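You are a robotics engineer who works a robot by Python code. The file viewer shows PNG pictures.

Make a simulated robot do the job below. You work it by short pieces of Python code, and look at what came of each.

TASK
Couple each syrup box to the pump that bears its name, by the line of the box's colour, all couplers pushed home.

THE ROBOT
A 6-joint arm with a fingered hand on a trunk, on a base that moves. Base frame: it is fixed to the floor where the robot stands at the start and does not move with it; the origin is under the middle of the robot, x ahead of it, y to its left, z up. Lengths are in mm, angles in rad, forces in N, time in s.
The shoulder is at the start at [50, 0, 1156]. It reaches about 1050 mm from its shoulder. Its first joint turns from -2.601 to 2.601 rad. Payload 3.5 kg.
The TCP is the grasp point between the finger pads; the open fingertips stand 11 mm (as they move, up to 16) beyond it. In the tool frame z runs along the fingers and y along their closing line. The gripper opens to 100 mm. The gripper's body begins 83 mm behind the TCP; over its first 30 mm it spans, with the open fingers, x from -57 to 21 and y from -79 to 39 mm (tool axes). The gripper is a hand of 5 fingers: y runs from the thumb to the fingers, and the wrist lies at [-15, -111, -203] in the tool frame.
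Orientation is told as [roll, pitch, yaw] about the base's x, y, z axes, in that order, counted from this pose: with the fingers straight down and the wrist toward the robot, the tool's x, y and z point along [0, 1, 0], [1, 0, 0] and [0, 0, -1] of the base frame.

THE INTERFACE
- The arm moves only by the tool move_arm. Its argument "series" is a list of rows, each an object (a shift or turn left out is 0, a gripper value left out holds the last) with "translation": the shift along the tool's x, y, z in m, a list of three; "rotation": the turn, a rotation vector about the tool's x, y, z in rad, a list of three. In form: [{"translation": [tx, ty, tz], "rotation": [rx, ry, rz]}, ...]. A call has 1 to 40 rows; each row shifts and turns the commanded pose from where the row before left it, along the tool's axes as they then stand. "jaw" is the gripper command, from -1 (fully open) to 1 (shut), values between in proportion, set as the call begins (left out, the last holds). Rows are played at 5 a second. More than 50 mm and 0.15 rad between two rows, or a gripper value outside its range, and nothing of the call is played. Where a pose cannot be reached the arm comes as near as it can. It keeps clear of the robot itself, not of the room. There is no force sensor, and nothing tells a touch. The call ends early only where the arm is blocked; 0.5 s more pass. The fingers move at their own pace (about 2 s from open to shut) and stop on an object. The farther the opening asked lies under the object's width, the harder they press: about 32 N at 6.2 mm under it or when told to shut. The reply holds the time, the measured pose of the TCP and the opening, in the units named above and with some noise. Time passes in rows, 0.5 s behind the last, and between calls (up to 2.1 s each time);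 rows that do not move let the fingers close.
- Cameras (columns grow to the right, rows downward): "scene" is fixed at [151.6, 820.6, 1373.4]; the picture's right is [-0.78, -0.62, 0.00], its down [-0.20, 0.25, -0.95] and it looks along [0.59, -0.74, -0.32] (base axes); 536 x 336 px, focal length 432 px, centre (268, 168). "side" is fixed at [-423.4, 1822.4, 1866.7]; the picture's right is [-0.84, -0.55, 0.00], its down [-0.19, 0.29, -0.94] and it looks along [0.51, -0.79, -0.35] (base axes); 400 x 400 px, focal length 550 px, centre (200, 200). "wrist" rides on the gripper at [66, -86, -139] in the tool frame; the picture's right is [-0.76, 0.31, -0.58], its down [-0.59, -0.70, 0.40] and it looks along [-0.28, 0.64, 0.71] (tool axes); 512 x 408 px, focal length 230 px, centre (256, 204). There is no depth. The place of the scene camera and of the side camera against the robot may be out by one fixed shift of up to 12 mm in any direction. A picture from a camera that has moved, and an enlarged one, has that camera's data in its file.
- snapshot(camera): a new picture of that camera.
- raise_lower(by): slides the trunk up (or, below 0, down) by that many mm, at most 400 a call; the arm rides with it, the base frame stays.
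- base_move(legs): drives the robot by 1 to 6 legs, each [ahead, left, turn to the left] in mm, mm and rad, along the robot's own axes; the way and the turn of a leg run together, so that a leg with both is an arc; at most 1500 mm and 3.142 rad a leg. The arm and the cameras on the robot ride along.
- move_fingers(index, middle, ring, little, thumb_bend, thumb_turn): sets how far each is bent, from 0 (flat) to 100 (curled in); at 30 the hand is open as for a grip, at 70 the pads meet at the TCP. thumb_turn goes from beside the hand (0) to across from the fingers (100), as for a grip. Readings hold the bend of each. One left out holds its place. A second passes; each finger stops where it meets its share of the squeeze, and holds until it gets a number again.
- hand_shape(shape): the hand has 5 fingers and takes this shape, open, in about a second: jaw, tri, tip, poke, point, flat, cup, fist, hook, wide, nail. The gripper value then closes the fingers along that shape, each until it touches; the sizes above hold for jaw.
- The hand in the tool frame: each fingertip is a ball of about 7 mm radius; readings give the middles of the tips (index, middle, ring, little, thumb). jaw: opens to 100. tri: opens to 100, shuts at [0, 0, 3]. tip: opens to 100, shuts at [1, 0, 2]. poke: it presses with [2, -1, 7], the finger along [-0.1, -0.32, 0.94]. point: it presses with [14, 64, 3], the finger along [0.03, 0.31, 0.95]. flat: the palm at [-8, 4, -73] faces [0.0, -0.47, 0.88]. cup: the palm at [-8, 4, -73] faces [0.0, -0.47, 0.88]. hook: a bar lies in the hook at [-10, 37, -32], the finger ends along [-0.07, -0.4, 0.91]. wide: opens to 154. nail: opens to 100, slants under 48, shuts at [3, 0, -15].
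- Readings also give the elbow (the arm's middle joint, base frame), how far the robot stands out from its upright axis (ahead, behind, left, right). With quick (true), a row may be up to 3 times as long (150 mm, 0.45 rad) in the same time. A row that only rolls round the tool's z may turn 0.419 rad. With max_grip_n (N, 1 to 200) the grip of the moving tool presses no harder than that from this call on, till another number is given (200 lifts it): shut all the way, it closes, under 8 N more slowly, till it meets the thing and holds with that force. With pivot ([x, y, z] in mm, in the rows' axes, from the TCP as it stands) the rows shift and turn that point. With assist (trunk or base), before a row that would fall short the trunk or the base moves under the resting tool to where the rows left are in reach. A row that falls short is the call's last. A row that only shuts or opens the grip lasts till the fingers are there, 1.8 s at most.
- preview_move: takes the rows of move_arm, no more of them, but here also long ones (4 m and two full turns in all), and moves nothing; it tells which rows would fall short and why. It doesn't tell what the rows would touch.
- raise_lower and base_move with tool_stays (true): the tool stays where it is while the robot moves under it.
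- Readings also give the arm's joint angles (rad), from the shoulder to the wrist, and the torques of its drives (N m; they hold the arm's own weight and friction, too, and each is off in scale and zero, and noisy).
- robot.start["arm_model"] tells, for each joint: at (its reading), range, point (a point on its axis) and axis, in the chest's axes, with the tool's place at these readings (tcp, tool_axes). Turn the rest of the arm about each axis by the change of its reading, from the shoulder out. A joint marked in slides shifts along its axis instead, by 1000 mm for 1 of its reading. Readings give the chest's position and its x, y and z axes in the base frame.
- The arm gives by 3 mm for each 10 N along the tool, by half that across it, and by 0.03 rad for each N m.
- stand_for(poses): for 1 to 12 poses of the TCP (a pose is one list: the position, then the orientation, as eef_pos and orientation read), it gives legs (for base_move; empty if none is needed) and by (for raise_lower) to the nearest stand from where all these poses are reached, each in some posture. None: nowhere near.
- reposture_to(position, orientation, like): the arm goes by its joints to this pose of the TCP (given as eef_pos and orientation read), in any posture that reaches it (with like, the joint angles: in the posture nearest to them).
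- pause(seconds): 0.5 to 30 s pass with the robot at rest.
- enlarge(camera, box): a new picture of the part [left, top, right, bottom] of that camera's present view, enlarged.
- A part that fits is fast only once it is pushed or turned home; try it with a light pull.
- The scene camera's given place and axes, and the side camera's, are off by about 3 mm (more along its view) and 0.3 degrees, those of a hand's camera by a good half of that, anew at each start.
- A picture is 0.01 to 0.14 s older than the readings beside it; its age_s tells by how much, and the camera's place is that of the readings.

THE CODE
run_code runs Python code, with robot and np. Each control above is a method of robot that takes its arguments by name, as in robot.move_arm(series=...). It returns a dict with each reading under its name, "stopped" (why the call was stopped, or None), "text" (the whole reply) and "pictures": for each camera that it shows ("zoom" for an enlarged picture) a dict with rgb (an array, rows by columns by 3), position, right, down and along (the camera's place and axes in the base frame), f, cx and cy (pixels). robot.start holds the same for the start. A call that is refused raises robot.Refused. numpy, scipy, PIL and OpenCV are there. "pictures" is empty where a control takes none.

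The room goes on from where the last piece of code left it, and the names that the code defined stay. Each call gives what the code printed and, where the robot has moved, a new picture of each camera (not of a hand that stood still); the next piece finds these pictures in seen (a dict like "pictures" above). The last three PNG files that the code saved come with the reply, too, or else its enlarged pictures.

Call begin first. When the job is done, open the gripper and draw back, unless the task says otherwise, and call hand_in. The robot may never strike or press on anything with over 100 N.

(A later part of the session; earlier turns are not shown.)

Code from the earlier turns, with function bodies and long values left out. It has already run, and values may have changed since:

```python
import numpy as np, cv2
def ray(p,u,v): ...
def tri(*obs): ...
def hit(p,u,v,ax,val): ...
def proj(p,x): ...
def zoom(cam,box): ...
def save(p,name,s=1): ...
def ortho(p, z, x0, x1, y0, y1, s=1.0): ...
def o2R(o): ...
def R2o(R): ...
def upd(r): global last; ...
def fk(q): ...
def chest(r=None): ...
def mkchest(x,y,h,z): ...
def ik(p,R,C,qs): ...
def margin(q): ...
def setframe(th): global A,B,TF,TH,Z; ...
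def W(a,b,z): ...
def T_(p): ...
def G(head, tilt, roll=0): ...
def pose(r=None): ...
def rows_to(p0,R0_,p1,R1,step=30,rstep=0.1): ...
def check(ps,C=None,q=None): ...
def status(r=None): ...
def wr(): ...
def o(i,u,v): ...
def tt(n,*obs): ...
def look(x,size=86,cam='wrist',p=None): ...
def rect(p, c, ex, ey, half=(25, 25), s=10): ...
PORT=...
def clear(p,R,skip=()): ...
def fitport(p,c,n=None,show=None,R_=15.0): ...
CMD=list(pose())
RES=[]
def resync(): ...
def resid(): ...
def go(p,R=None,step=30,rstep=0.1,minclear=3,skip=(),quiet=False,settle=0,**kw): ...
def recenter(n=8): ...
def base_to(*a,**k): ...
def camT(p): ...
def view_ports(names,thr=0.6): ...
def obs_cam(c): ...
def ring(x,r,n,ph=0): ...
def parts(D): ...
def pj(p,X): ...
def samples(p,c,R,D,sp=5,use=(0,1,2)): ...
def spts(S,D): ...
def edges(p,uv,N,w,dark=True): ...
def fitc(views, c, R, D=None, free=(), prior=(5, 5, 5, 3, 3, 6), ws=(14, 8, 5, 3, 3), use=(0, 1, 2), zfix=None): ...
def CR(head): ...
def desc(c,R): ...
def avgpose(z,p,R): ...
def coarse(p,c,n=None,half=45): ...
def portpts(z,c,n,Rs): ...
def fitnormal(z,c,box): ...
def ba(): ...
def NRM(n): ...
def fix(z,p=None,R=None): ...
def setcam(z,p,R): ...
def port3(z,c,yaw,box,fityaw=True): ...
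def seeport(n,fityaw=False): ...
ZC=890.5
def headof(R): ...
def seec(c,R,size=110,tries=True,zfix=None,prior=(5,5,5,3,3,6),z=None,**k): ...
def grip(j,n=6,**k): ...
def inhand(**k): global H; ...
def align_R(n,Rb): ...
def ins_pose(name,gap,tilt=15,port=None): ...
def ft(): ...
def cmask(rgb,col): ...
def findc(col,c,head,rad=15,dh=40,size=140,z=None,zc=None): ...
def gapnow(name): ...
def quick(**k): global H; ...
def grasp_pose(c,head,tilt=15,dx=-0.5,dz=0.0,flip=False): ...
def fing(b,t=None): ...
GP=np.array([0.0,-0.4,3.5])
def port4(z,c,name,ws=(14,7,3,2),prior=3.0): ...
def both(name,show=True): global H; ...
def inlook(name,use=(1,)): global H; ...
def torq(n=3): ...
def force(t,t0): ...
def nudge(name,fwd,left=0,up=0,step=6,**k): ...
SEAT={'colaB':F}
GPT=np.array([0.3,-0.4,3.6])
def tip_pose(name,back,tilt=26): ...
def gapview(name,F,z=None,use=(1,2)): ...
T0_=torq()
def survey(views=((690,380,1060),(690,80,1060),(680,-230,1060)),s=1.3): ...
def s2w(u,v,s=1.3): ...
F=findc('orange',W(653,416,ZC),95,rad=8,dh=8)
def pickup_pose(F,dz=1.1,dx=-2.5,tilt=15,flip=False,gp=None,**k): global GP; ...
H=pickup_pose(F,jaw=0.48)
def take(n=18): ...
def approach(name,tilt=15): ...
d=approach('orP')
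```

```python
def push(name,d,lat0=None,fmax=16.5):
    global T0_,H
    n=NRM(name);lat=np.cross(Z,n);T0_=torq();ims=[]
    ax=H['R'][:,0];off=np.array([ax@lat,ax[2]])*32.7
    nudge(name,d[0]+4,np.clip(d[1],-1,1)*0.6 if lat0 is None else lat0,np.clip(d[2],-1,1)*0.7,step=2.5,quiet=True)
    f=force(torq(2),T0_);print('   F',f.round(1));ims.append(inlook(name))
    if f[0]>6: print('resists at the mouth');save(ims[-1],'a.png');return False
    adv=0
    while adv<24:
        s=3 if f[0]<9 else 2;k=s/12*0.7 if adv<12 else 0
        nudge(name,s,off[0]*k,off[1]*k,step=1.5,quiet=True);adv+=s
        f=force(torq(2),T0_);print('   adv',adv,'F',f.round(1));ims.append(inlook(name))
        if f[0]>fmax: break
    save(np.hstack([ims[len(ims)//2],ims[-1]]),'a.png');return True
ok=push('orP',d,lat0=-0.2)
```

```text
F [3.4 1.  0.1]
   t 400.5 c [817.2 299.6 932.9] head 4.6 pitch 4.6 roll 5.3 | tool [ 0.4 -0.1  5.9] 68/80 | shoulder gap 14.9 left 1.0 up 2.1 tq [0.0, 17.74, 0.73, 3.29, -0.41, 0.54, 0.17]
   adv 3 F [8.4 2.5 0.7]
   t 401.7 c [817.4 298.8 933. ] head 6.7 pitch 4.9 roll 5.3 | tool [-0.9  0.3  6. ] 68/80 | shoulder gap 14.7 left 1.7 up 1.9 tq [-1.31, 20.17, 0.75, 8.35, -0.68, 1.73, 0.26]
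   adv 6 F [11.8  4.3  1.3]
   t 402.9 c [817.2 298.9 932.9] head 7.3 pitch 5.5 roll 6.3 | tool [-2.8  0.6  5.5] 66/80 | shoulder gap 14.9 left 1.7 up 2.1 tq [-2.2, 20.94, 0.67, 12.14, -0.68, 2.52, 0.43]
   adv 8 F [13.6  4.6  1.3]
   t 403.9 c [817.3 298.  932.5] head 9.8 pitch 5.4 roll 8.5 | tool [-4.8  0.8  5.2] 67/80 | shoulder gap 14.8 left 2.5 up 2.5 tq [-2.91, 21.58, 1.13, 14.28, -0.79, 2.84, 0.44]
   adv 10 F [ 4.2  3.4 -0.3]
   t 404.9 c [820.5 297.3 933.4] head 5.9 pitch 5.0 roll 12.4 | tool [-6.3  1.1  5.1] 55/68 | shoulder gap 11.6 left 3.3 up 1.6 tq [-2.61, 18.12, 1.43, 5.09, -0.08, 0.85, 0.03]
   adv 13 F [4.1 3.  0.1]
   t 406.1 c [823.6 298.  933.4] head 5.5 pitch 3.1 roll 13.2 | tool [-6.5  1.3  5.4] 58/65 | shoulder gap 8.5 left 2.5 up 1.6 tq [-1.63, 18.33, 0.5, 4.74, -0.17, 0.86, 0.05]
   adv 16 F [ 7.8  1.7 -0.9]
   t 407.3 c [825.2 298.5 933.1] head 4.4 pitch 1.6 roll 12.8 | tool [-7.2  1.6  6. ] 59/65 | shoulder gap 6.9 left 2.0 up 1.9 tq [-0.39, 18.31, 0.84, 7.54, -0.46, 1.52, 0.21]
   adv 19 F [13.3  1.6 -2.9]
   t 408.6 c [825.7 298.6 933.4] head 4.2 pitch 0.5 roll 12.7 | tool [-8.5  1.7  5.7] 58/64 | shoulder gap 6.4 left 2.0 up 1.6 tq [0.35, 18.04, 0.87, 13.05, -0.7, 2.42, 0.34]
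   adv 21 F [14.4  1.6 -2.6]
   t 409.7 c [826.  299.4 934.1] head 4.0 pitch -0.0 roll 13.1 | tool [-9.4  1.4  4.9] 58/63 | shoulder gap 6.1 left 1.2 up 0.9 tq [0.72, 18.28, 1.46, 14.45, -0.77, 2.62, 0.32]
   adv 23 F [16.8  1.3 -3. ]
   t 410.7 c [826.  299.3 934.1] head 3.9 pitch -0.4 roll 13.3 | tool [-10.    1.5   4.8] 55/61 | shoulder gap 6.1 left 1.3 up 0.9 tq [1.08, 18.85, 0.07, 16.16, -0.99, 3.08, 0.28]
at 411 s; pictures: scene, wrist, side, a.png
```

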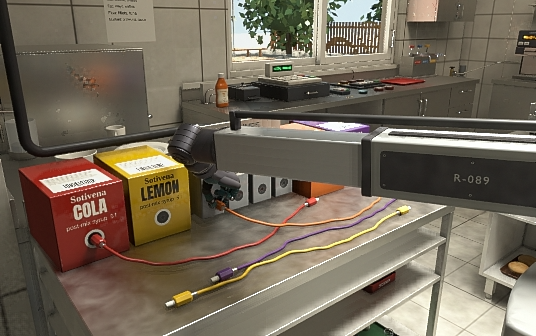

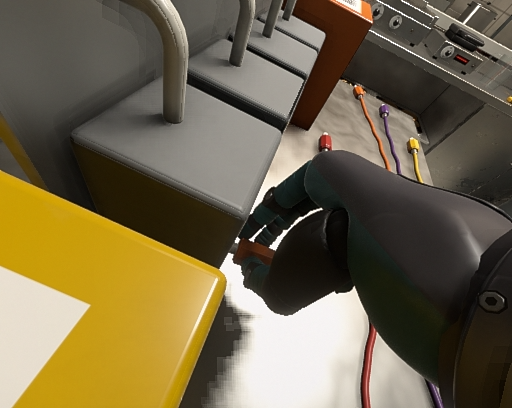

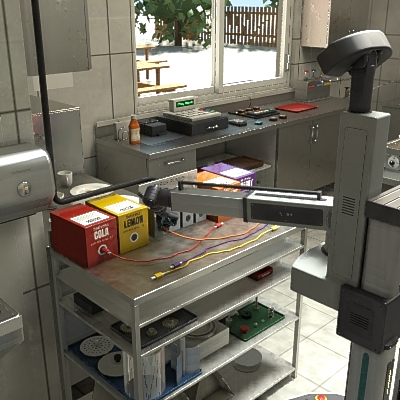

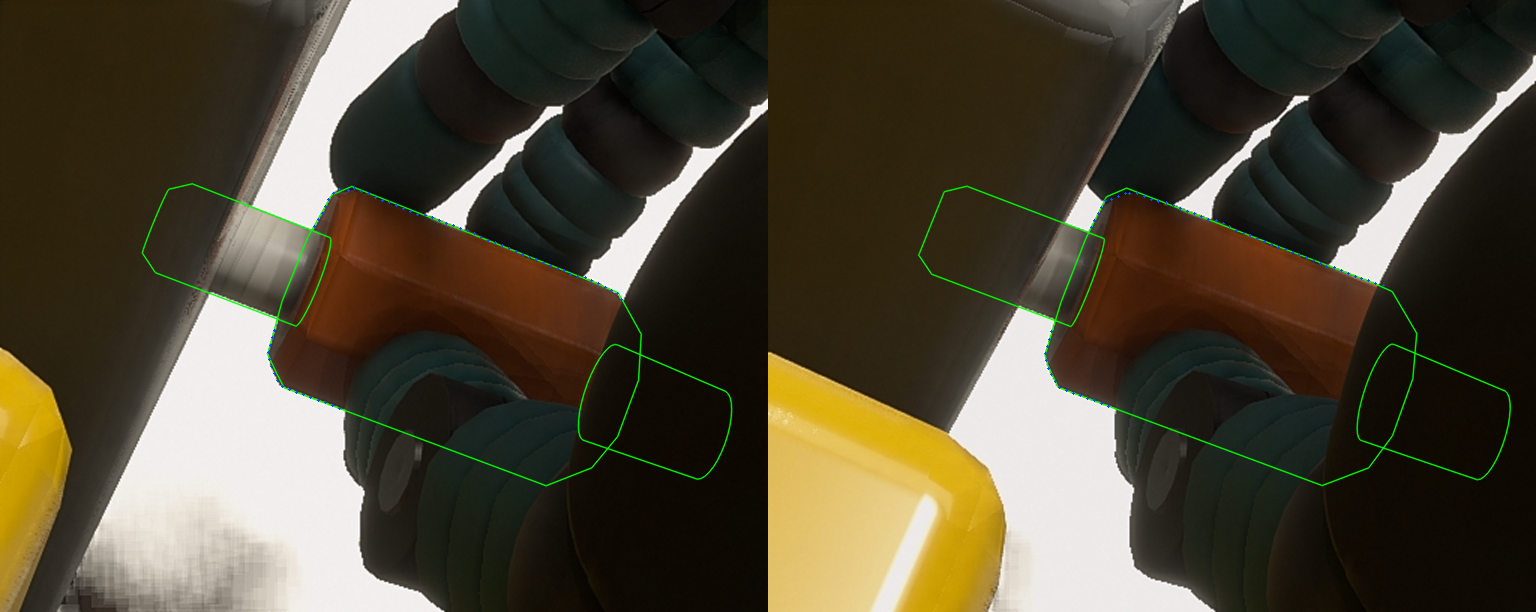

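```python
def unload(name):
    for i in range(8):
        f=force(torq(2),T0_)
        if f[0]<2.5: break
        nudge(name,-max(1.0,f[0]*0.4),step=2,quiet=True)
    print('   unloaded',f.round(1))
def finish(name,F,fmax=18):
    global T0_
    n=NRM(name);fing(57);nudge(name,-7,0,3,step=4,quiet=True)
    go(CMD[0]+Z*30-A*8,minclear=-10,step=15,quiet=True)
    gap=(PORT[name]-F['c'])@n-17;p,R=tip_pose(name,17+gap+8)
    go(p+Z*50-A*8,R,quiet=True)
    upd(robot.hand_shape(shape='tip'));grip(0.3,7,max_grip_n=25)
    go(p+Z*14,R,step=10,settle=1,quiet=True);F=gapview(name,F)
    if F['n']<0.7*F['N']: save(F['ims'][0],'a.png');raise Exception('look')
    p=F['c']-F['R'][:,0]*8-R@GPT-np.mean([TF@r[:3] for r in RES[-2:]],0);go(p,R,step=5,settle=2,minclear=-5)
    F=gapview(name,F);e=R@(F['ct']-F['Rt'][:,0]*8-GPT);print('   correction',T_(e).round(1))
    if np.linalg.norm(e)>5: save(F['ims'][0],'a.png');raise Exception('look')
    go(CMD[0]+e,step=3,settle=1,minclear=-5,quiet=True);T0_=torq()
    grip(1.0,6,max_grip_n=25);F=gapview(name,F);i0=F['ims'][0]
    lat=np.cross(Z,n);off=np.array([F['R'][:,0]@lat,F['R'][2,0]])*30;adv=0
    for i in range(14):
        k=0.15 if i<4 else 0
        nudge(name,2,off[0]*k,off[1]*k,step=1,quiet=True);f=force(torq(2),T0_);print('   F',f.round(1));F=gapview(name,F)
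        if f[0]>fmax or (F['gap']<0.3 and f[0]>15): break
    save(np.hstack([i0,F['ims'][0]]),'a.png');return F
def gapview(name,F,z=None,use=(1,2)):
    import io,contextlib
    n=NRM(name);p,R=pose();z=z or fix(look(PORT[name]-n*16,100,p=setcam(seen['wrist'],p,R)))
    with contextlib.redirect_stdout(io.StringIO()): F=seec(F['c'],F['R'],z=z,use=use,prior=(3,2,2,6,2,2))
    c,g_=port4(z,PORT[name],name);F['gap']=(c-F['c'])@n-17;F['g']=g_;g2=(PORT[name]-F['c'])@n-17
    print('      ',desc(F['c'],F['R']),'tool',F['ct'].round(1),'%d/%d'%(F['n'],F['N']),'| GAP %.2f (good %.2f; readings %.1f) port %s'%(F['gap'],g_,g2,T_(c).round(1)));return F
unload('orP');F=finish('orP',H)
```

```text
unloaded [ 0.4  1.7 -3.1]
      tips [7.5, 25.0, 3.6] [-9.6, 24.6, 3.5] [-4.2, -23.9, 2.1] [56.0, 56.0, 100.0, 100.0, 56.0, 100.0] 35.1
   grip 33.8 [[-0.4, 23.9, 4.1], [-8.1, -12.5, -31.9]] [0.2, -25.1, 3.2] [55.0, 91.0, 94.0, 96.0, 56.0, 100.0] res [0.8 0.4 1.2 0.1 0.2 0.2]
       c [825.8 300.  933.6] head 0.9 pitch 1.8 roll 12.3 tool [-0.   1.3 21.2] 127/131 | GAP 6.29 (good 0.92; readings 6.3) port [849.1 301.2 935.9]
t 423.5 cmd [814.7 298.8 935.2] res [-0.1  1.7  1.3  0.1  0.2  0.2] w 33.8 q [-0.37  1.47  0.    0.24 -0.77 -1.39  2.2 ]
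       c [825.6 300.9 933.2] head 1.2 pitch 2.6 roll 12.4 tool [ 8.9 -0.   8.2] 141/144 | GAP 6.30 (good 0.86; readings 6.5) port [848.9 301.9 935.1]
   correction [ 1.7 -0.5 -0.8]
   grip 22.1 [[1.0, 14.7, 3.5], [-8.1, -16.2, -45.8]] [0.2, -13.8, 2.4] [65.0, 100.0, 100.0, 100.0, 63.0, 100.0] res [0.3 0.5 0.6 0.2 0.2 0.2]
       c [826.1 299.  933.8] head 3.9 pitch 2.2 roll 11.0 tool [8.3 0.4 5.1] 107/113 | GAP 6.34 (good 0.82; readings 6.0) port [849.4 301.  934.7]
   F [ 3.8 -2.6 -0.5]
       c [825.5 298.5 933.9] head 4.4 pitch 2.5 roll 11.1 tool [7.9 0.5 4.9] 110/111 | GAP 6.31 (good 0.80; readings 6.6) port [848.8 300.6 934.6]
   F [ 6.9 -2.3  0.4]
       c [825.8 298.6 935.4] head 4.8 pitch 2.7 roll 10.4 tool [7.1 0.8 5. ] 107/112 | GAP 6.23 (good 0.85; readings 6.3) port [849.1 300.9 936.5]
   F [10.2 -2.1  0.7]
       c [826.2 299.7 935.3] head 5.4 pitch 2.3 roll 11.1 tool [6.7 0.7 4.8] 105/110 | GAP 6.05 (good 0.87; readings 5.9) port [849.2 301.9 935.2]
   F [16.  -1.3  1.1]
       c [825.7 299.6 935.7] head 5.5 pitch 2.0 roll 11.3 tool [6.2 0.8 4.5] 103/108 | GAP 5.85 (good 0.87; readings 6.4) port [848.6 301.5 935. ]
   F [17.7 -2.2  1.2]
       c [827.6 299.5 936.1] head 5.3 pitch 2.2 roll 11.1 tool [6.1 0.8 4.5] 101/107 | GAP 5.16 (good 0.88; readings 4.5) port [849.8 301.5 935.7]
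   F [17.8 -2.5  0.6]
       c [826.5 300.1 936.5] head 5.6 pitch 2.0 roll 10.3 tool [4.  0.9 3.9] 100/106 | GAP 5.09 (good 0.82; readings 5.6) port [848.6 302.2 936.3]
   F [19.7 -1.  -0.5]
       c [826.5 298.9 935.1] head 5.3 pitch 2.1 roll 9.8 tool [2.8 1.1 3. ] 92/103 | GAP 5.03 (good 0.82; readings 5.6) port [848.5 300.9 934.9]
at 436 s; pictures: scene, wrist, side, a.png
```

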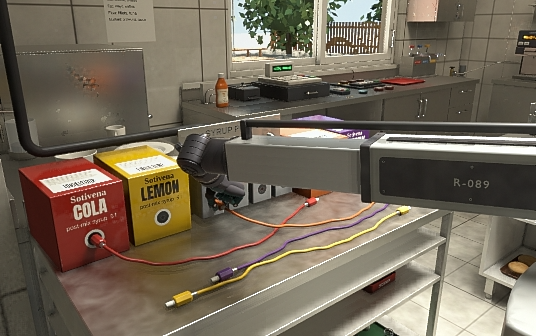

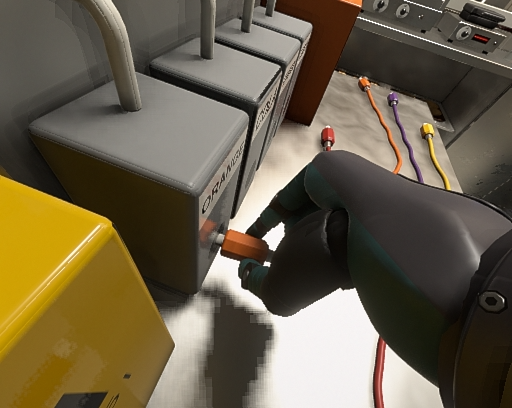

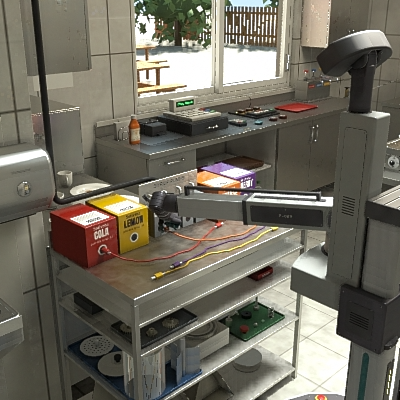

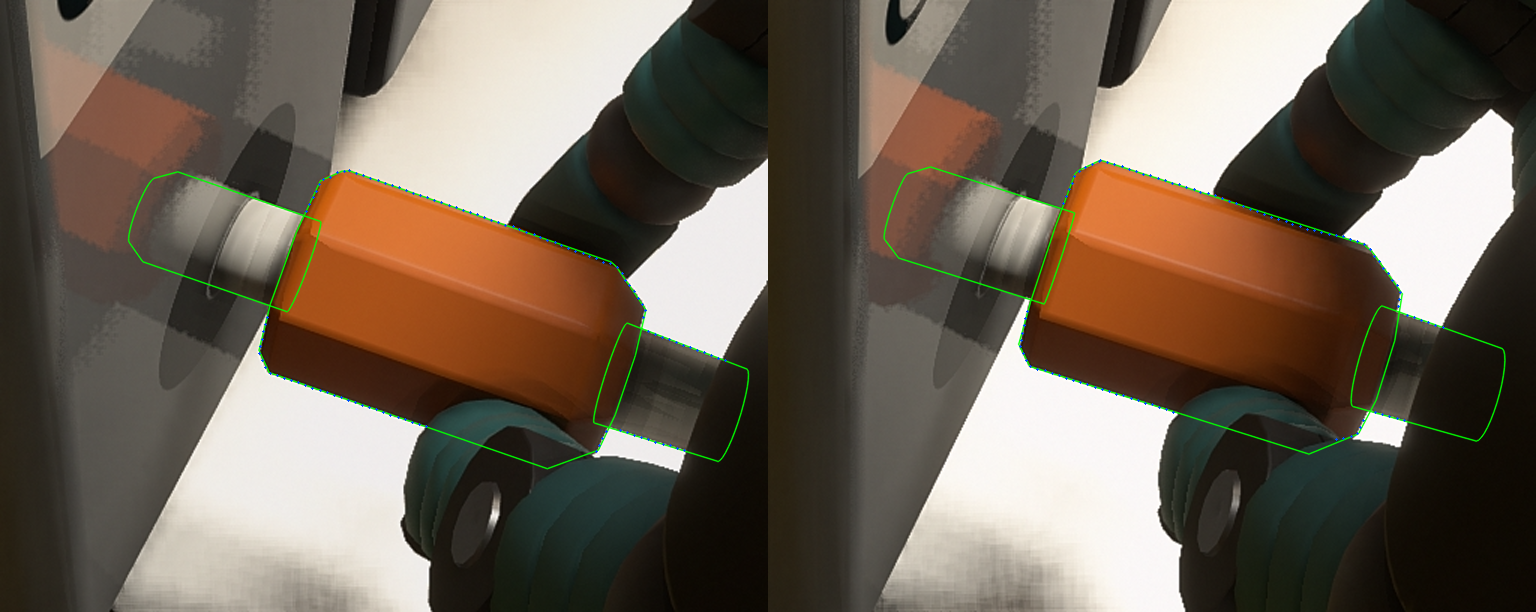

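```python
nudge('orP',-6,0,0,step=2,quiet=True);print('   F',force(torq(2),T0_).round(1));F=gapview('orP',F)
for i in range(4):
    if headof(F['R'])<0.5: break
    nudge('orP',0,1.5,0.3,step=1,quiet=True);print('   F',force(torq(2),T0_).round(1));F=gapview('orP',F)
for i in range(8):
    nudge('orP',2,np.clip(headof(F['R'])*0.3,-1,1),0,step=1,quiet=True);f=force(torq(2),T0_);print('   F',f.round(1));F=gapview('orP',F)
    if f[0]>19 or (F['gap']<0.3 and f[0]>15) or F['ct'][0]<-3: break
save(F['ims'][0],'a.png')
```

```text
F [ 6.1 -1.8  0.9]
       c [826.7 299.6 935.5] head 5.0 pitch 1.9 roll 10.1 tool [4.5 0.8 3.6] 96/106 | GAP 5.05 (good 0.87; readings 5.4) port [848.7 301.5 935.2]
   F [7.1 0.3 0.6]
       c [826.3 300.1 936.2] head 4.6 pitch 1.8 roll 9.9 tool [4.3 1.1 3.5] 95/104 | GAP 5.13 (good 0.87; readings 5.8) port [848.4 301.7 935.6]
   F [7.1 1.8 0.8]
       c [826.7 299.7 936.6] head 4.7 pitch 1.9 roll 9.9 tool [4.  1.2 3.4] 96/104 | GAP 5.12 (good 0.83; readings 5.4) port [848.8 301.3 936. ]
   F [6.8 3.7 0.8]
       c [827.6 300.8 936.4] head 4.1 pitch 1.8 roll 9.9 tool [3.9 1.8 3.4] 95/106 | GAP 5.20 (good 0.84; readings 4.5) port [849.8 302.  935.5]
   F [8.2 5.5 1.2]
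       c [827.  300.4 937. ] head 3.4 pitch 1.7 roll 10.3 tool [4.1 2.4 3.4] 89/105 | GAP 5.02 (good 0.81; readings 5.1) port [849.  301.1 935.8]
   F [11.1  5.9  1.7]
       c [827.2 300.3 936.8] head 3.6 pitch 1.4 roll 10.3 tool [3.6 2.4 3.2] 92/104 | GAP 4.99 (good 0.82; readings 4.9) port [849.2 301.1 935.3]
   F [13.7  7.6  0.5]
       c [827.6 301.  937. ] head 2.8 pitch 1.4 roll 9.7 tool [3.2 2.9 3.2] 87/102 | GAP 4.43 (good 0.80; readings 4.5) port [849.1 301.6 935.9]
   F [10.1  7.6  1. ]
       c [830.7 301.1 937.2] head 2.4 pitch 1.4 roll 9.8 tool [3.2 3.  3. ] 90/103 | GAP 1.51 (good 0.72; readings 1.4) port [849.2 301.5 936.1]
   F [11.7  8.6  1.8]
       c [831.1 301.8 936.8] head 2.3 pitch 1.4 roll 9.8 tool [3.1 3.1 2.8] 89/101 | GAP 0.48 (good 0.64; readings 1.0) port [848.6 301.9 935.4]
   F [14.6  9.   0.7]
       c [831.6 301.7 936.4] head 1.8 pitch 2.3 roll 9.6 tool [2.5 3.4 2.8] 85/101 | GAP 0.04 (good 0.63; readings 0.5) port [848.7 301.6 935.5]
   F [18.1  7.4  2.8]
       c [832.  301.9 936.4] head 1.4 pitch 2.5 roll 9.1 tool [1.5 4.8 2.3] 83/99 | GAP -0.13 (good 0.64; readings 0.1) port [848.9 301.8 936.1]
at 449 s; pictures: scene, wrist, side, a.png
```

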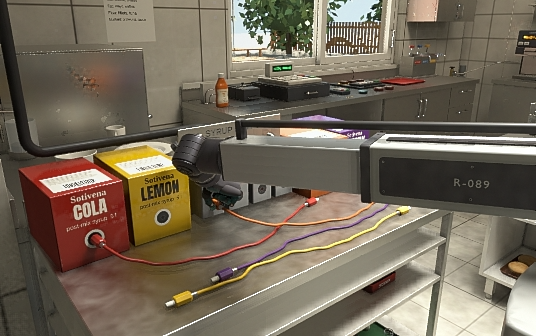

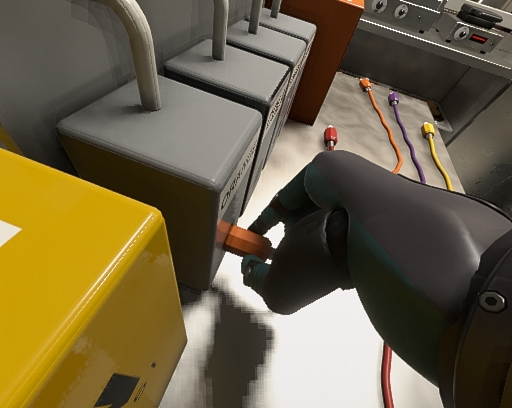

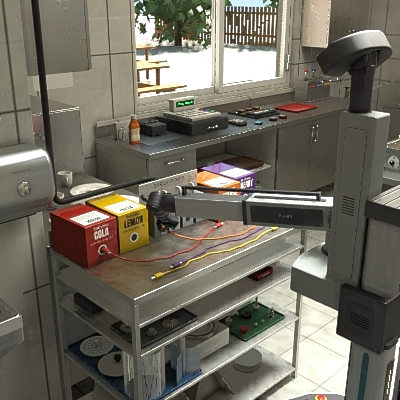

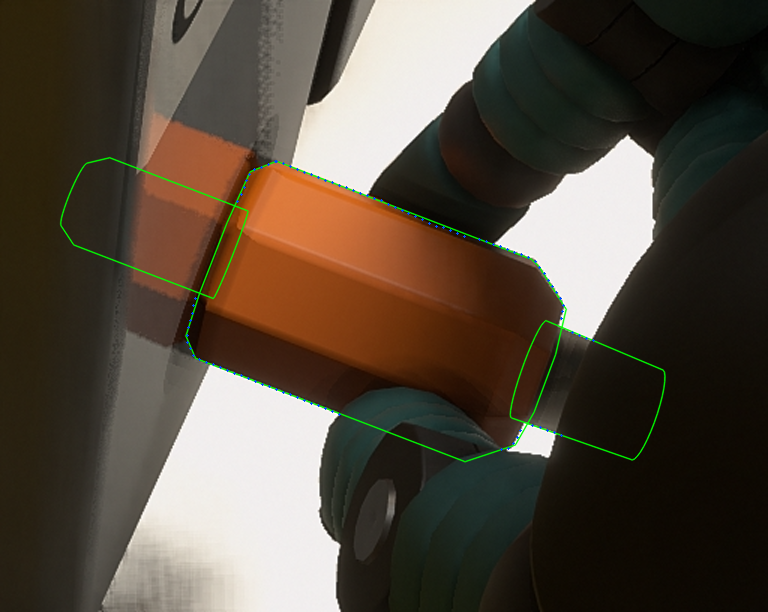

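```python
def release(name,F):
    for i in range(8):
        f=force(torq(2),T0_)
        if f[0]<2.5 and abs(f[1])<3: break
        nudge(name,-max(0.0,f[0]*0.45),-np.clip(f[1]*0.55,-4,4),-np.clip(f[2]*0.3,-1,1),step=2,quiet=True)
    print('   unloaded',f.round(1));F=gapview(name,F);pull=0
    for i in range(5):
        nudge(name,-1.5,0,step=1,quiet=True);pull+=1.5;f=force(torq(2),T0_)
        if f[0]<-3.5: break
    print('   pull',f.round(1));F=gapview(name,F)
    nudge(name,1.8,0,step=1,quiet=True);grip(0.25,6);F=gapview(name,F);save(F['ims'][0],'a.png');SEAT[name]=F
    return F
F=release('orP',F)
def away():
    go(CMD[0]+Z*12-A*4,step=6,minclear=-8,quiet=True);go(CMD[0]+Z*35-A*10,step=12,minclear=-5,quiet=True)
    go(CMD[0]+Z*45-A*40,step=20,quiet=True);upd(robot.hand_shape(shape='tri'));grip(0.3,2)
away()
go(W(690,300,1060),G(90,0));save(survey(((690,450,1060),(690,250,1060),(690,20,1060),(680,-230,1060))),'b.png')
```

```text
unloaded [2.2 1.9 0.9]
       c [831.6 302.3 935.1] head 1.6 pitch 3.0 roll 9.8 tool [4.2 3.7 2.7] 89/102 | GAP -0.19 (good 0.61; readings 0.5) port [848.4 302.6 935.3]
   pull [-4.   2.4 -0.4]
       c [832.8 301.3 936.6] head 1.8 pitch 3.3 roll 9.5 tool [4.9 4.  3.2] 91/105 | GAP 0.02 (good 0.57; readings -0.7) port [849.8 300.9 935.7]
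   grip 37.3 [[-0.4, 25.8, 4.2], [-8.8, -12.0, -32.8]] [0.7, -26.4, 3.6] [54.0, 91.0, 94.0, 96.0, 55.0, 100.0] res [ 1.  -0.8  0.7 -0.2  0.2  0. ]
       c [832.7 300.8 935.8] head 1.4 pitch 3.2 roll 8.9 tool [4.6 5.1 3. ] 121/128 | GAP -0.05 (good 0.62; readings -0.6) port [849.6 300.7 935.8]
   grip 33.6 [[9.5, 23.2, 3.7], [-8.7, 25.1, 4.1]] [0.1, -26.3, 2.9] [56.0, 56.0, 93.0, 96.0, 56.0, 100.0] res [-1.2 -0.4 -0.1 -0.2  0.2  0. ]
t 466.8 cmd [ 690.  300. 1060.] res [ 0.  -0.   3.1  0.  -0.3  0.2] w 34.9 q [-0.24  1.72  0.    0.07 -0.16 -1.09  0.26]
at 476 s; pictures: scene, wrist, side, a.png, b.png
```

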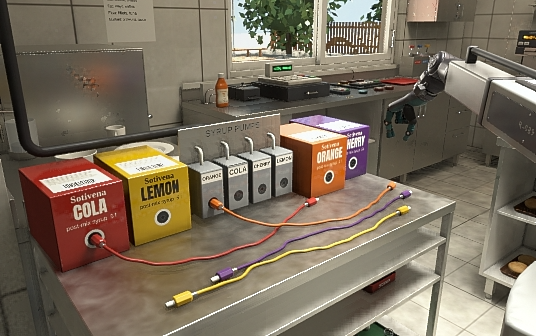

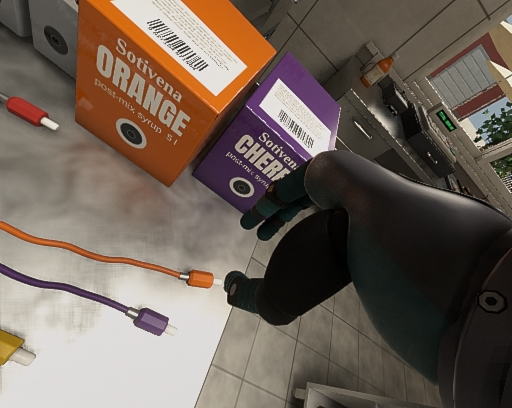

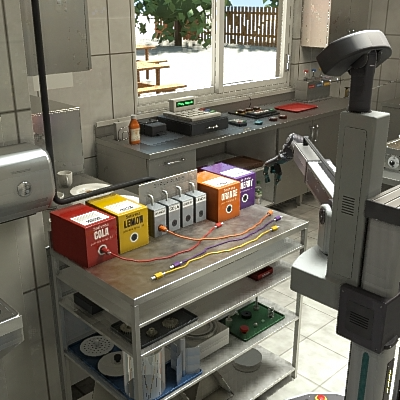

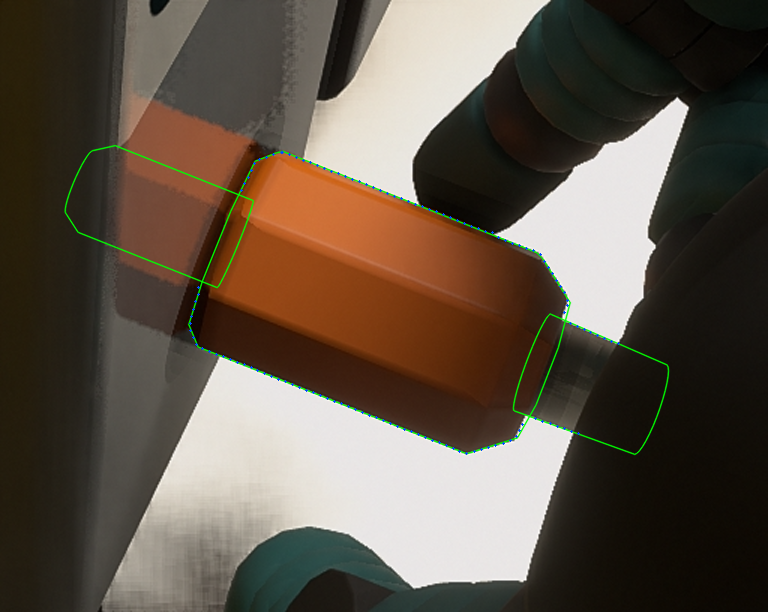

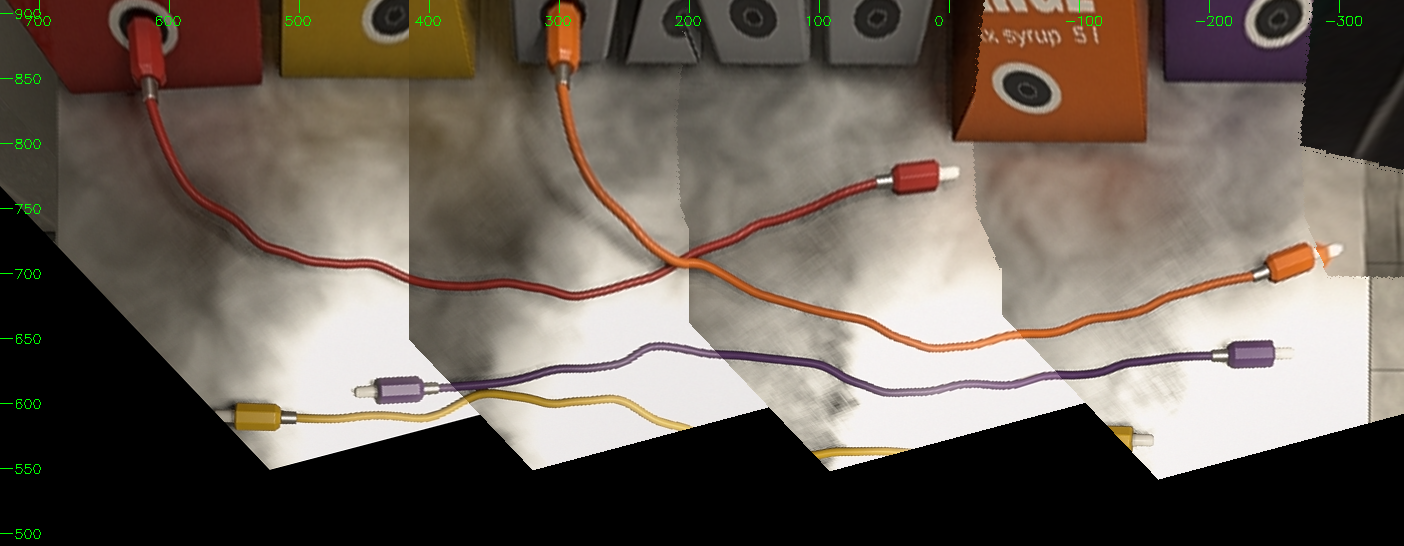

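```python
recenter(6)
go(W(700,0,1000),G(90,0));upd(robot.hand_shape(shape='tip'));grip(0.33,6)
go(W(735,10,950),G(95,-10),settle=2)
F=findc('red',s2w(916,176),-85,rad=8,dh=8);save(F['ims'][0],'a.png')
GP=GPT
for t in (-15,-22,-30):
    p,R=grasp_pose(F['c'],headof(F['R']),tilt=t,dx=-4,dz=0.5,flip=True);print(t,clear(p,R),check([(p,R)]))
    p,R=grasp_pose(W(738,115,ZC),-10,tilt=t,dx=-4,dz=0.5,flip=True);print(t,clear(p,R),check([(p,R)]))
for h in (-30,-45,-60):
    p,R=grasp_pose(W(735,90,ZC),h);print(h,clear(p,R),check([(p,R)],q=np.array([0,1.4,0,.2,-.7,-1.5,2.5])))
```

```text
recentered [ 0.31 -0.71  1.42 -0.01 -0.18  0.17]
t 477.6 cmd [ 700.   -0. 1000.] res [-0.4 -1.1  1.7 -0.1  0.2 -0.1] w 34.9 q [ 0.3   1.61  0.    0.09  0.22 -1.   -0.36]
   grip 31.5 [[-0.9, 23.5, 4.4], [-9.0, -11.6, -32.4]] [0.1, -24.9, 4.1] [55.0, 91.0, 94.0, 96.0, 57.0, 100.0] res [-0.2 -1.   1.9 -0.   0.2  0.1]
t 482.3 cmd [735.  10. 950.] res [ 0.7 -0.3  0.3  0.3  0.4 -0. ] w 31.5 q [ 0.23  1.52  0.    0.11  0.08 -0.86 -0.4 ]
   found c [770.7  27.6 889.7] head -83.7 pitch 0.7 roll -0.2 | tool [25.2 37.3 57.3] fit 0.24 93/105
-15 (np.float64(-7.1), 'orB', 11) (np.float64(0.42148551601017625), array([[ 0.16 ,  1.423,  0.   ,  0.14 , -0.059, -0.735, -0.326]]))
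-15 (np.float64(65.9), 'pumps', 11) (np.float64(0.4877223052116987), array([[ 0.223,  1.431,  0.   ,  0.169,  0.692, -1.283, -1.859]]))
-22 (np.float64(-2.6), 'orB', 11) (np.float64(0.4064380934647423), array([[ 0.121,  1.412,  0.   ,  0.135, -0.241, -0.703, -0.232]]))
-22 (np.float64(72.4), 'pumps', 11) (np.float64(0.43721897694253903), array([[ 0.225,  1.415,  0.   ,  0.146,  0.73 , -1.18 , -1.956]]))
-30 (np.float64(4.8), 'orB', 11) (np.float64(0.39545983646920546), array([[ 0.078,  1.393,  0.   ,  0.132, -0.462, -0.681, -0.11 ]]))
-30 (np.float64(80.2), 'pumps', 11) (np.float64(0.3633006179852398), array([[ 0.228,  1.391,  0.   ,  0.121,  0.792, -1.064, -2.084]]))
-30 (np.float64(23.0), 'pumps', 17) (np.float64(0.3603734019797201), array([[-0.095,  1.427,  0.   ,  0.211, -0.657, -1.64 ,  2.305]]))
-45 (np.float64(10.6), 'pumps', 17) (np.float64(0.21488734690930555), array([[-0.085,  1.434,  0.   ,  0.245, -0.592, -1.792,  2.505]]))
-60 (np.float64(3.6), 'pumps', 17) (np.float64(0.08493606203970527), array([[-0.066,  1.44 ,  0.   ,  0.275, -0.5  , -1.922,  2.716]]))
at 482 s; pictures: scene, wrist, side, a.png
```

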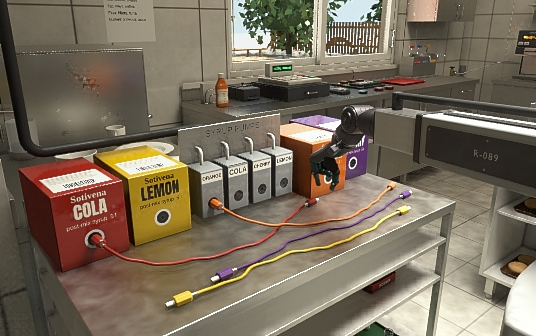

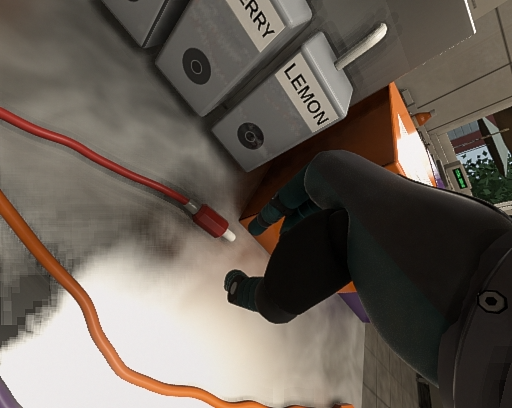

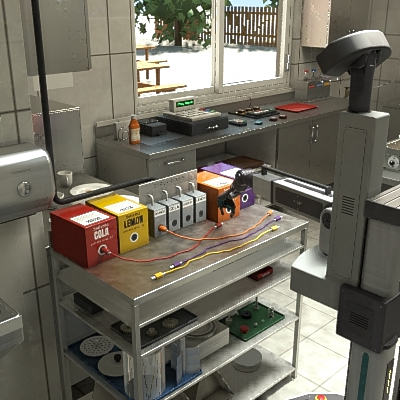

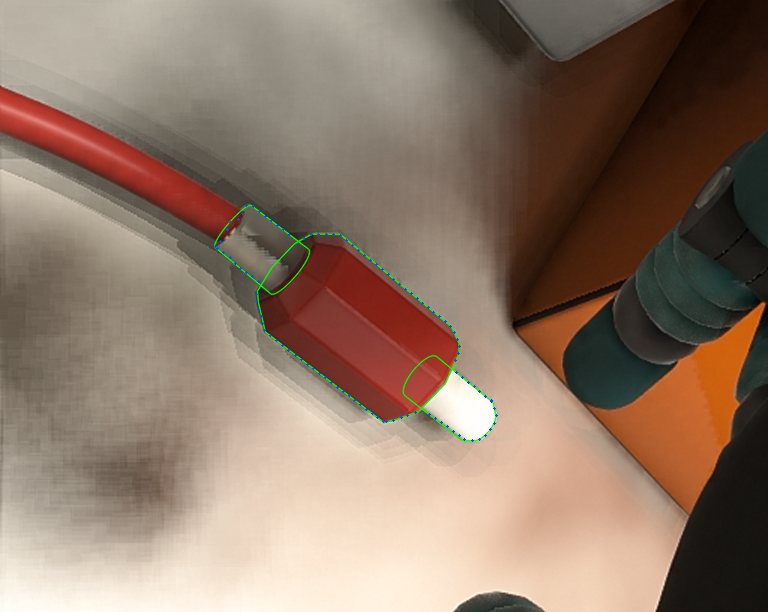

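```python
H=pickup_pose(F,dz=0.8,dx=-5,tilt=-33,flip=True,gp=GPT);i0=H['ims'][0]
grip(1.0,5,max_grip_n=16);upd(robot.move_fingers(little=100));ft();quick()
def carry(a,b,head,tilt,z=3.5,flip=True,step=10,**k):
    global GP
    GP=GPT;p,R=grasp_pose(W(a,b,ZC),head,tilt=tilt,dx=-5,dz=z,flip=flip);go(p,R,step=step,settle=1,**k)
go(CMD[0]+Z*3,step=3,quiet=True)
carry(755,55,-72,-30);quick()
carry(742,95,-42,-22);quick()
carry(738,118,-12,-15);quick()
save(np.hstack([i0,H['ims'][0]]),'a.png')
```

```text
cpl c [770.1  28.2 889.9] head -83.5 pitch 0.6 roll -0.1 | tool [ 7.2  0.6 22.6] fit 0.02 109/114
   off [ 0.9  0.5 -0.9]
t 486.8 cmd [771.3  34.8 897.5] res [ 1.7  0.3 -0.2 -0.   0.4 -0.3] w 31.5 q [ 0.06  1.4   0.    0.13 -0.54 -0.7  -0.07]
   cpl c [770.6  28.7 889.9] head -83.4 pitch 0.7 roll 0.1 | tool [-1.2 -1.8  9.7] fit 0.15 100/107
   correction [-1.5  0.3 -3.5]
t 487.7 cmd [769.8  35.1 893.9] res [-0.4 -1.3 -0.5  0.1  0.3 -0.2] w 31.5 q [ 0.06  1.39  0.    0.13 -0.55 -0.69 -0.06]
   cpl c [769.3  28.2 890.4] head -83.6 pitch 0.8 roll -0.0 | tool [-3.2 -0.7  5.9] fit 0.19 99/114
   want [-3.5 -0.4  7. ]
   grip 17.8 [[2.7, 14.9, 4.1], [-8.7, -16.8, -45.6]] [-0.1, -14.0, 1.6] [63.0, 100.0, 100.0, 100.0, 64.0, 100.0] res [-0.6 -1.2 -0.3  0.1  0.3 -0.3]
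      tips [2.7, 14.9, 4.1] [-8.4, -16.7, -48.1] [1.0, -14.4, 2.2] [63.0, 100.0, 100.0, 100.0, 63.0, 100.0] 14.5
   t 490.8 c [771.2  30.4 890.9] head -78.2 pitch 0.6 roll -4.2 | tool [-1.6  1.6  4.7] 85/90 w 14.5
t 492.6 cmd [753.4  61.3 897.3] res [ 0.1 -0.7  0.2 -0.5 -0.   0. ] w 14.5 q [ 0.08  1.39  0.    0.1  -0.26 -0.61 -0.42]
   t 492.6 c [754.9  57.7 894.3] head -67.9 pitch -0.9 roll -4.4 | tool [-1.3  1.4  4.8] 87/93 w 14.5
t 494.1 cmd [737.8  99.4 897.5] res [ 0.4 -1.   0.5 -0.3 -0.1  0.1] w 14.4 q [ 0.17  1.41  0.    0.1   0.5  -0.81 -1.37]
   t 494.1 c [741.3  97.4 894.4] head -38.5 pitch -7.4 roll -3.9 | tool [-1.3  1.4  4.9] 84/92 w 14.4
t 495.7 cmd [732.6 119.6 897.6] res [-0.5 -0.4  1.3  0.1  0.1 -0.3] w 14.4 q [ 0.22  1.44  0.    0.16  0.69 -1.26 -1.82]
   t 495.7 c [734.4 120.2 893.6] head -10.0 pitch -12.6 roll -2.8 | tool [-1.1  1.5  5. ] 91/97 w 14.4
at 496 s; pictures: scene, wrist, side, a.png
```

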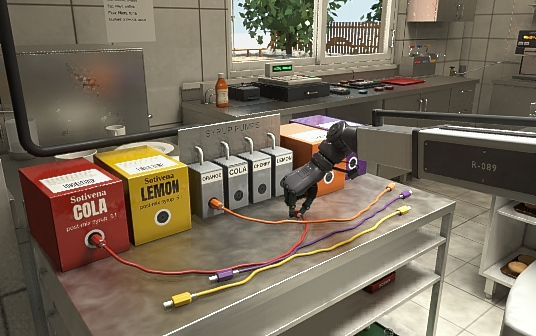

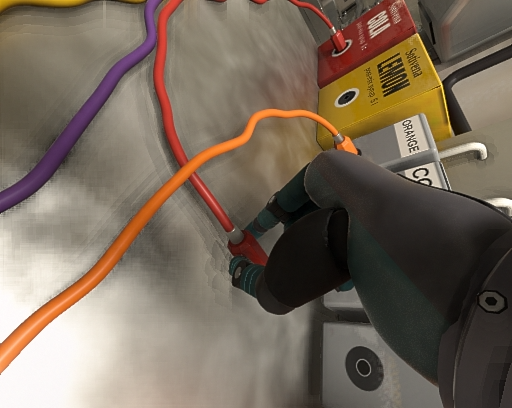

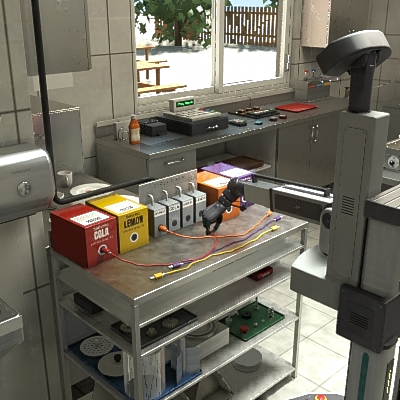

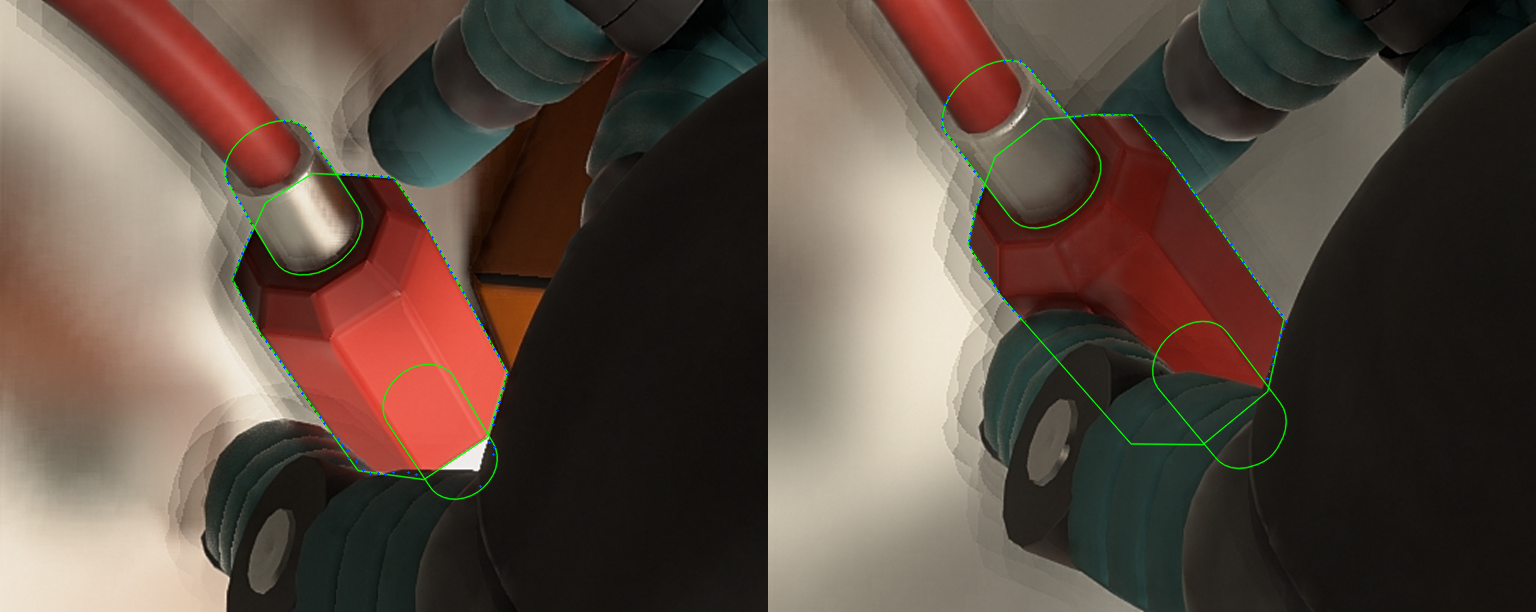

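```python
carry(738,118,-12,-28,z=2.5);quick();go(CMD[0]-Z*1.8,step=2,settle=1);quick()
fing(61) if False else None
grip(0.5,4);z1=look(H['c'],150);grip(0.25,4);z2=look(H['c'],150)
go(CMD[0]+Z*6,step=3,quiet=True);go(CMD[0]+Z*40,step=10,quiet=True)
go(W(720,110,990),G(120,0));go(W(700,70,990),G(90,0),settle=2)
save(np.hstack([z1['rgb'],z2['rgb']]),'a.png',1.2)
z=fix(wr());save(rect(z,W(720,130,888),-B,-A,(200,140),2.5),'b.png')
```

```text
t 497.2 cmd [731.8 119.7 896.3] res [ 0.1  0.5  0.2  0.3  0.4 -0.3] w 14.4 q [ 0.22  1.4   0.    0.12  0.76 -1.06 -2.  ]
   t 497.2 c [734.4 121.  892.8] head -11.5 pitch -1.3 roll -2.9 | tool [-1.1  1.3  5.1] 87/95 w 14.4
t 497.7 cmd [731.8 119.7 894.5] res [-0.2 -0.2 -0.   0.3  0.4 -0.3] w 14.4 q [ 0.22  1.4   0.    0.12  0.76 -1.06 -2.  ]
   t 497.7 c [734.5 120.4 890.8] head -11.4 pitch -1.5 roll -2.7 | tool [-1.1  1.3  5.1] 89/95 w 14.4
   grip 27.4 [[1.7, 19.2, 4.1], [-7.5, -15.2, -39.5]] [1.3, -20.1, 2.0] [59.0, 96.0, 97.0, 100.0, 59.0, 100.0] res [-0.3 -0.2  0.2  0.3  0.4 -0.3]
   grip 38.0 [[0.0, 24.4, 3.8], [-8.2, -12.0, -32.1]] [-0.5, -26.2, 2.9] [55.0, 91.0, 94.0, 96.0, 55.0, 100.0] res [-0.3 -0.3  0.2  0.3  0.4 -0.3]
t 505.0 cmd [720. 110. 990.] res [ 0.7  1.4 -0.8 -0.   0.3 -0.2] w 38.0 q [ 0.19  1.59  0.    0.12  0.45 -1.12 -0.81]
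t 506.6 cmd [700.  70. 990.] res [ 1.   0.8  0.9  0.3 -0.1 -0.2] w 38.0 q [ 0.18  1.59  0.    0.07  0.14 -0.96 -0.22]
at 507 s; pictures: scene, wrist, side, a.png, b.png
```

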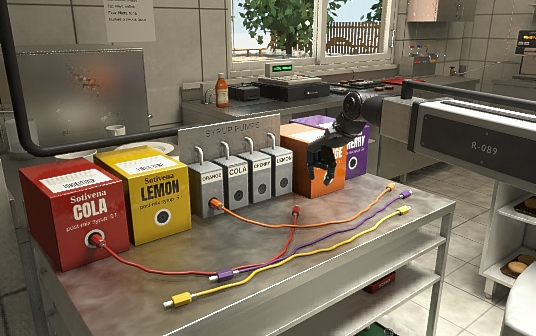

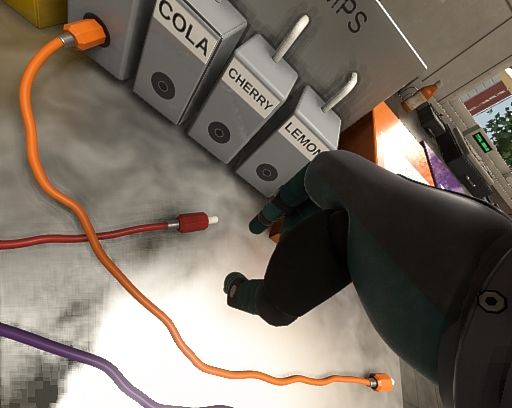

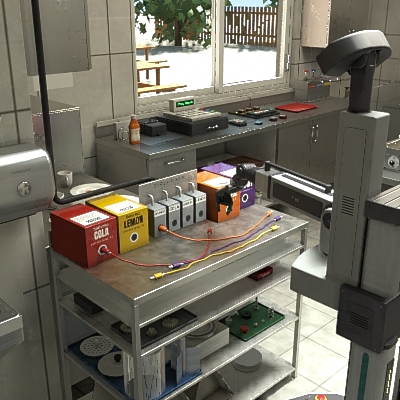

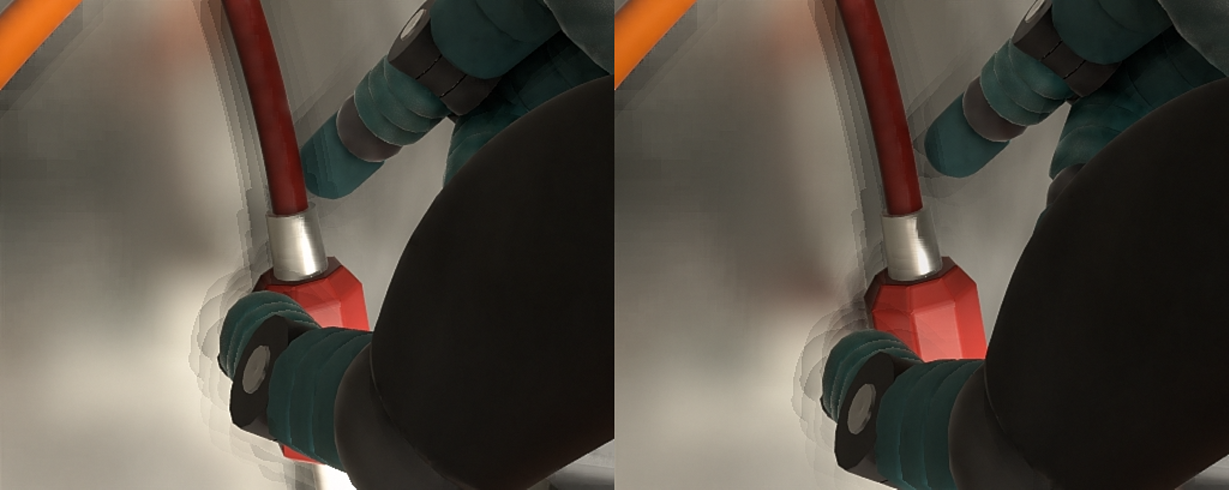

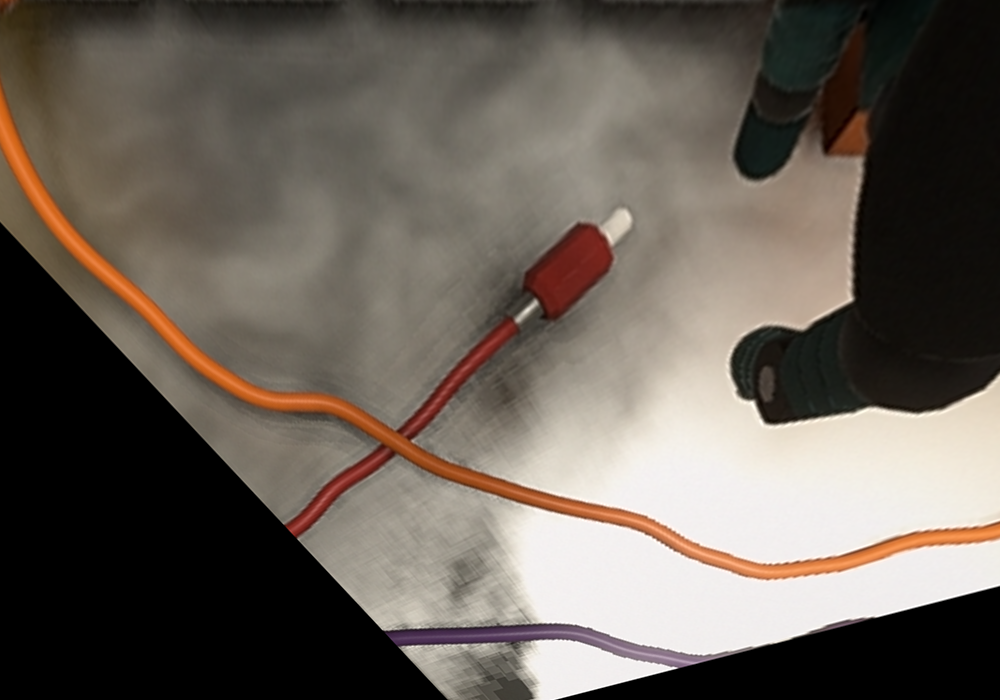

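```python
a_=A
def hitA(p,u,v,a):
    o_,d_=ray(p,u,v);return T_(o_+d_*(a-o_@A)/(d_@A))
print('top corners',hitA(*o(2,335,14),848.6),hitA(*o(2,455,108),848.6),hitA(*o(2,476,143),848.6),hitA(*o(2,572,228),848.6))
print('pipe base cherry',T_(hit(*o(2,560,157),1,0)) if False else '')
def hitB(p,u,v,b):
    o_,d_=ray(p,u,v);return T_(o_+d_*(b-o_@B)/(d_@B))
x,e=tri(o(1,1198,22),o(2,658,252));print('lemon pipe base',T_(x),e)
x,e=tri((z,325,108),o(2,658,252));print('lemon pipe base',T_(x),e)
x,e=tri((z,354,76),o(2,708,186));print('lemon pipe top',T_(x),e)
x,e=tri((z,303,19),o(2,610,78));print('cherry pipe top',T_(x),e)
sz=zoom('scene',[170,110,320,230])
print('pipe top by scene',hitB(sz,331,68,60.3),hitB(sz,341,72,60.3),hitB(sz,347,108,60.3))
F=findc('red',W(751,103,ZC),-45,rad=8,dh=8);save(F['ims'][0],'a.png')
```

```text
top corners [ 848.6    253.038 1023.571] [ 848.6    190.311 1030.487] [ 848.6    174.457 1024.747] [ 848.6    112.658 1026.855]
pipe base cherry 
lemon pipe base [ 894.849   60.652 1027.544] [1.5, 1.5]
lemon pipe base [ 898.767   60.481 1027.747] [0.7, 0.7]
lemon pipe top [ 906.447   65.55  1070.164] [1.2, 1.2]
cherry pipe top [ 934.353  143.563 1062.787] [0.9, 0.9]
pipe top by scene [ 932.756   60.3   1060.447] [ 915.974   60.3   1059.454] [ 905.839   60.3   1022.613]
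   found c [748.9 104.2 890.4] head -46.8 pitch 0.5 roll 0.2 | tool [ 33.4  48.5 100.9] fit 0.23 80/83
at 507 s; pictures: a.png
```

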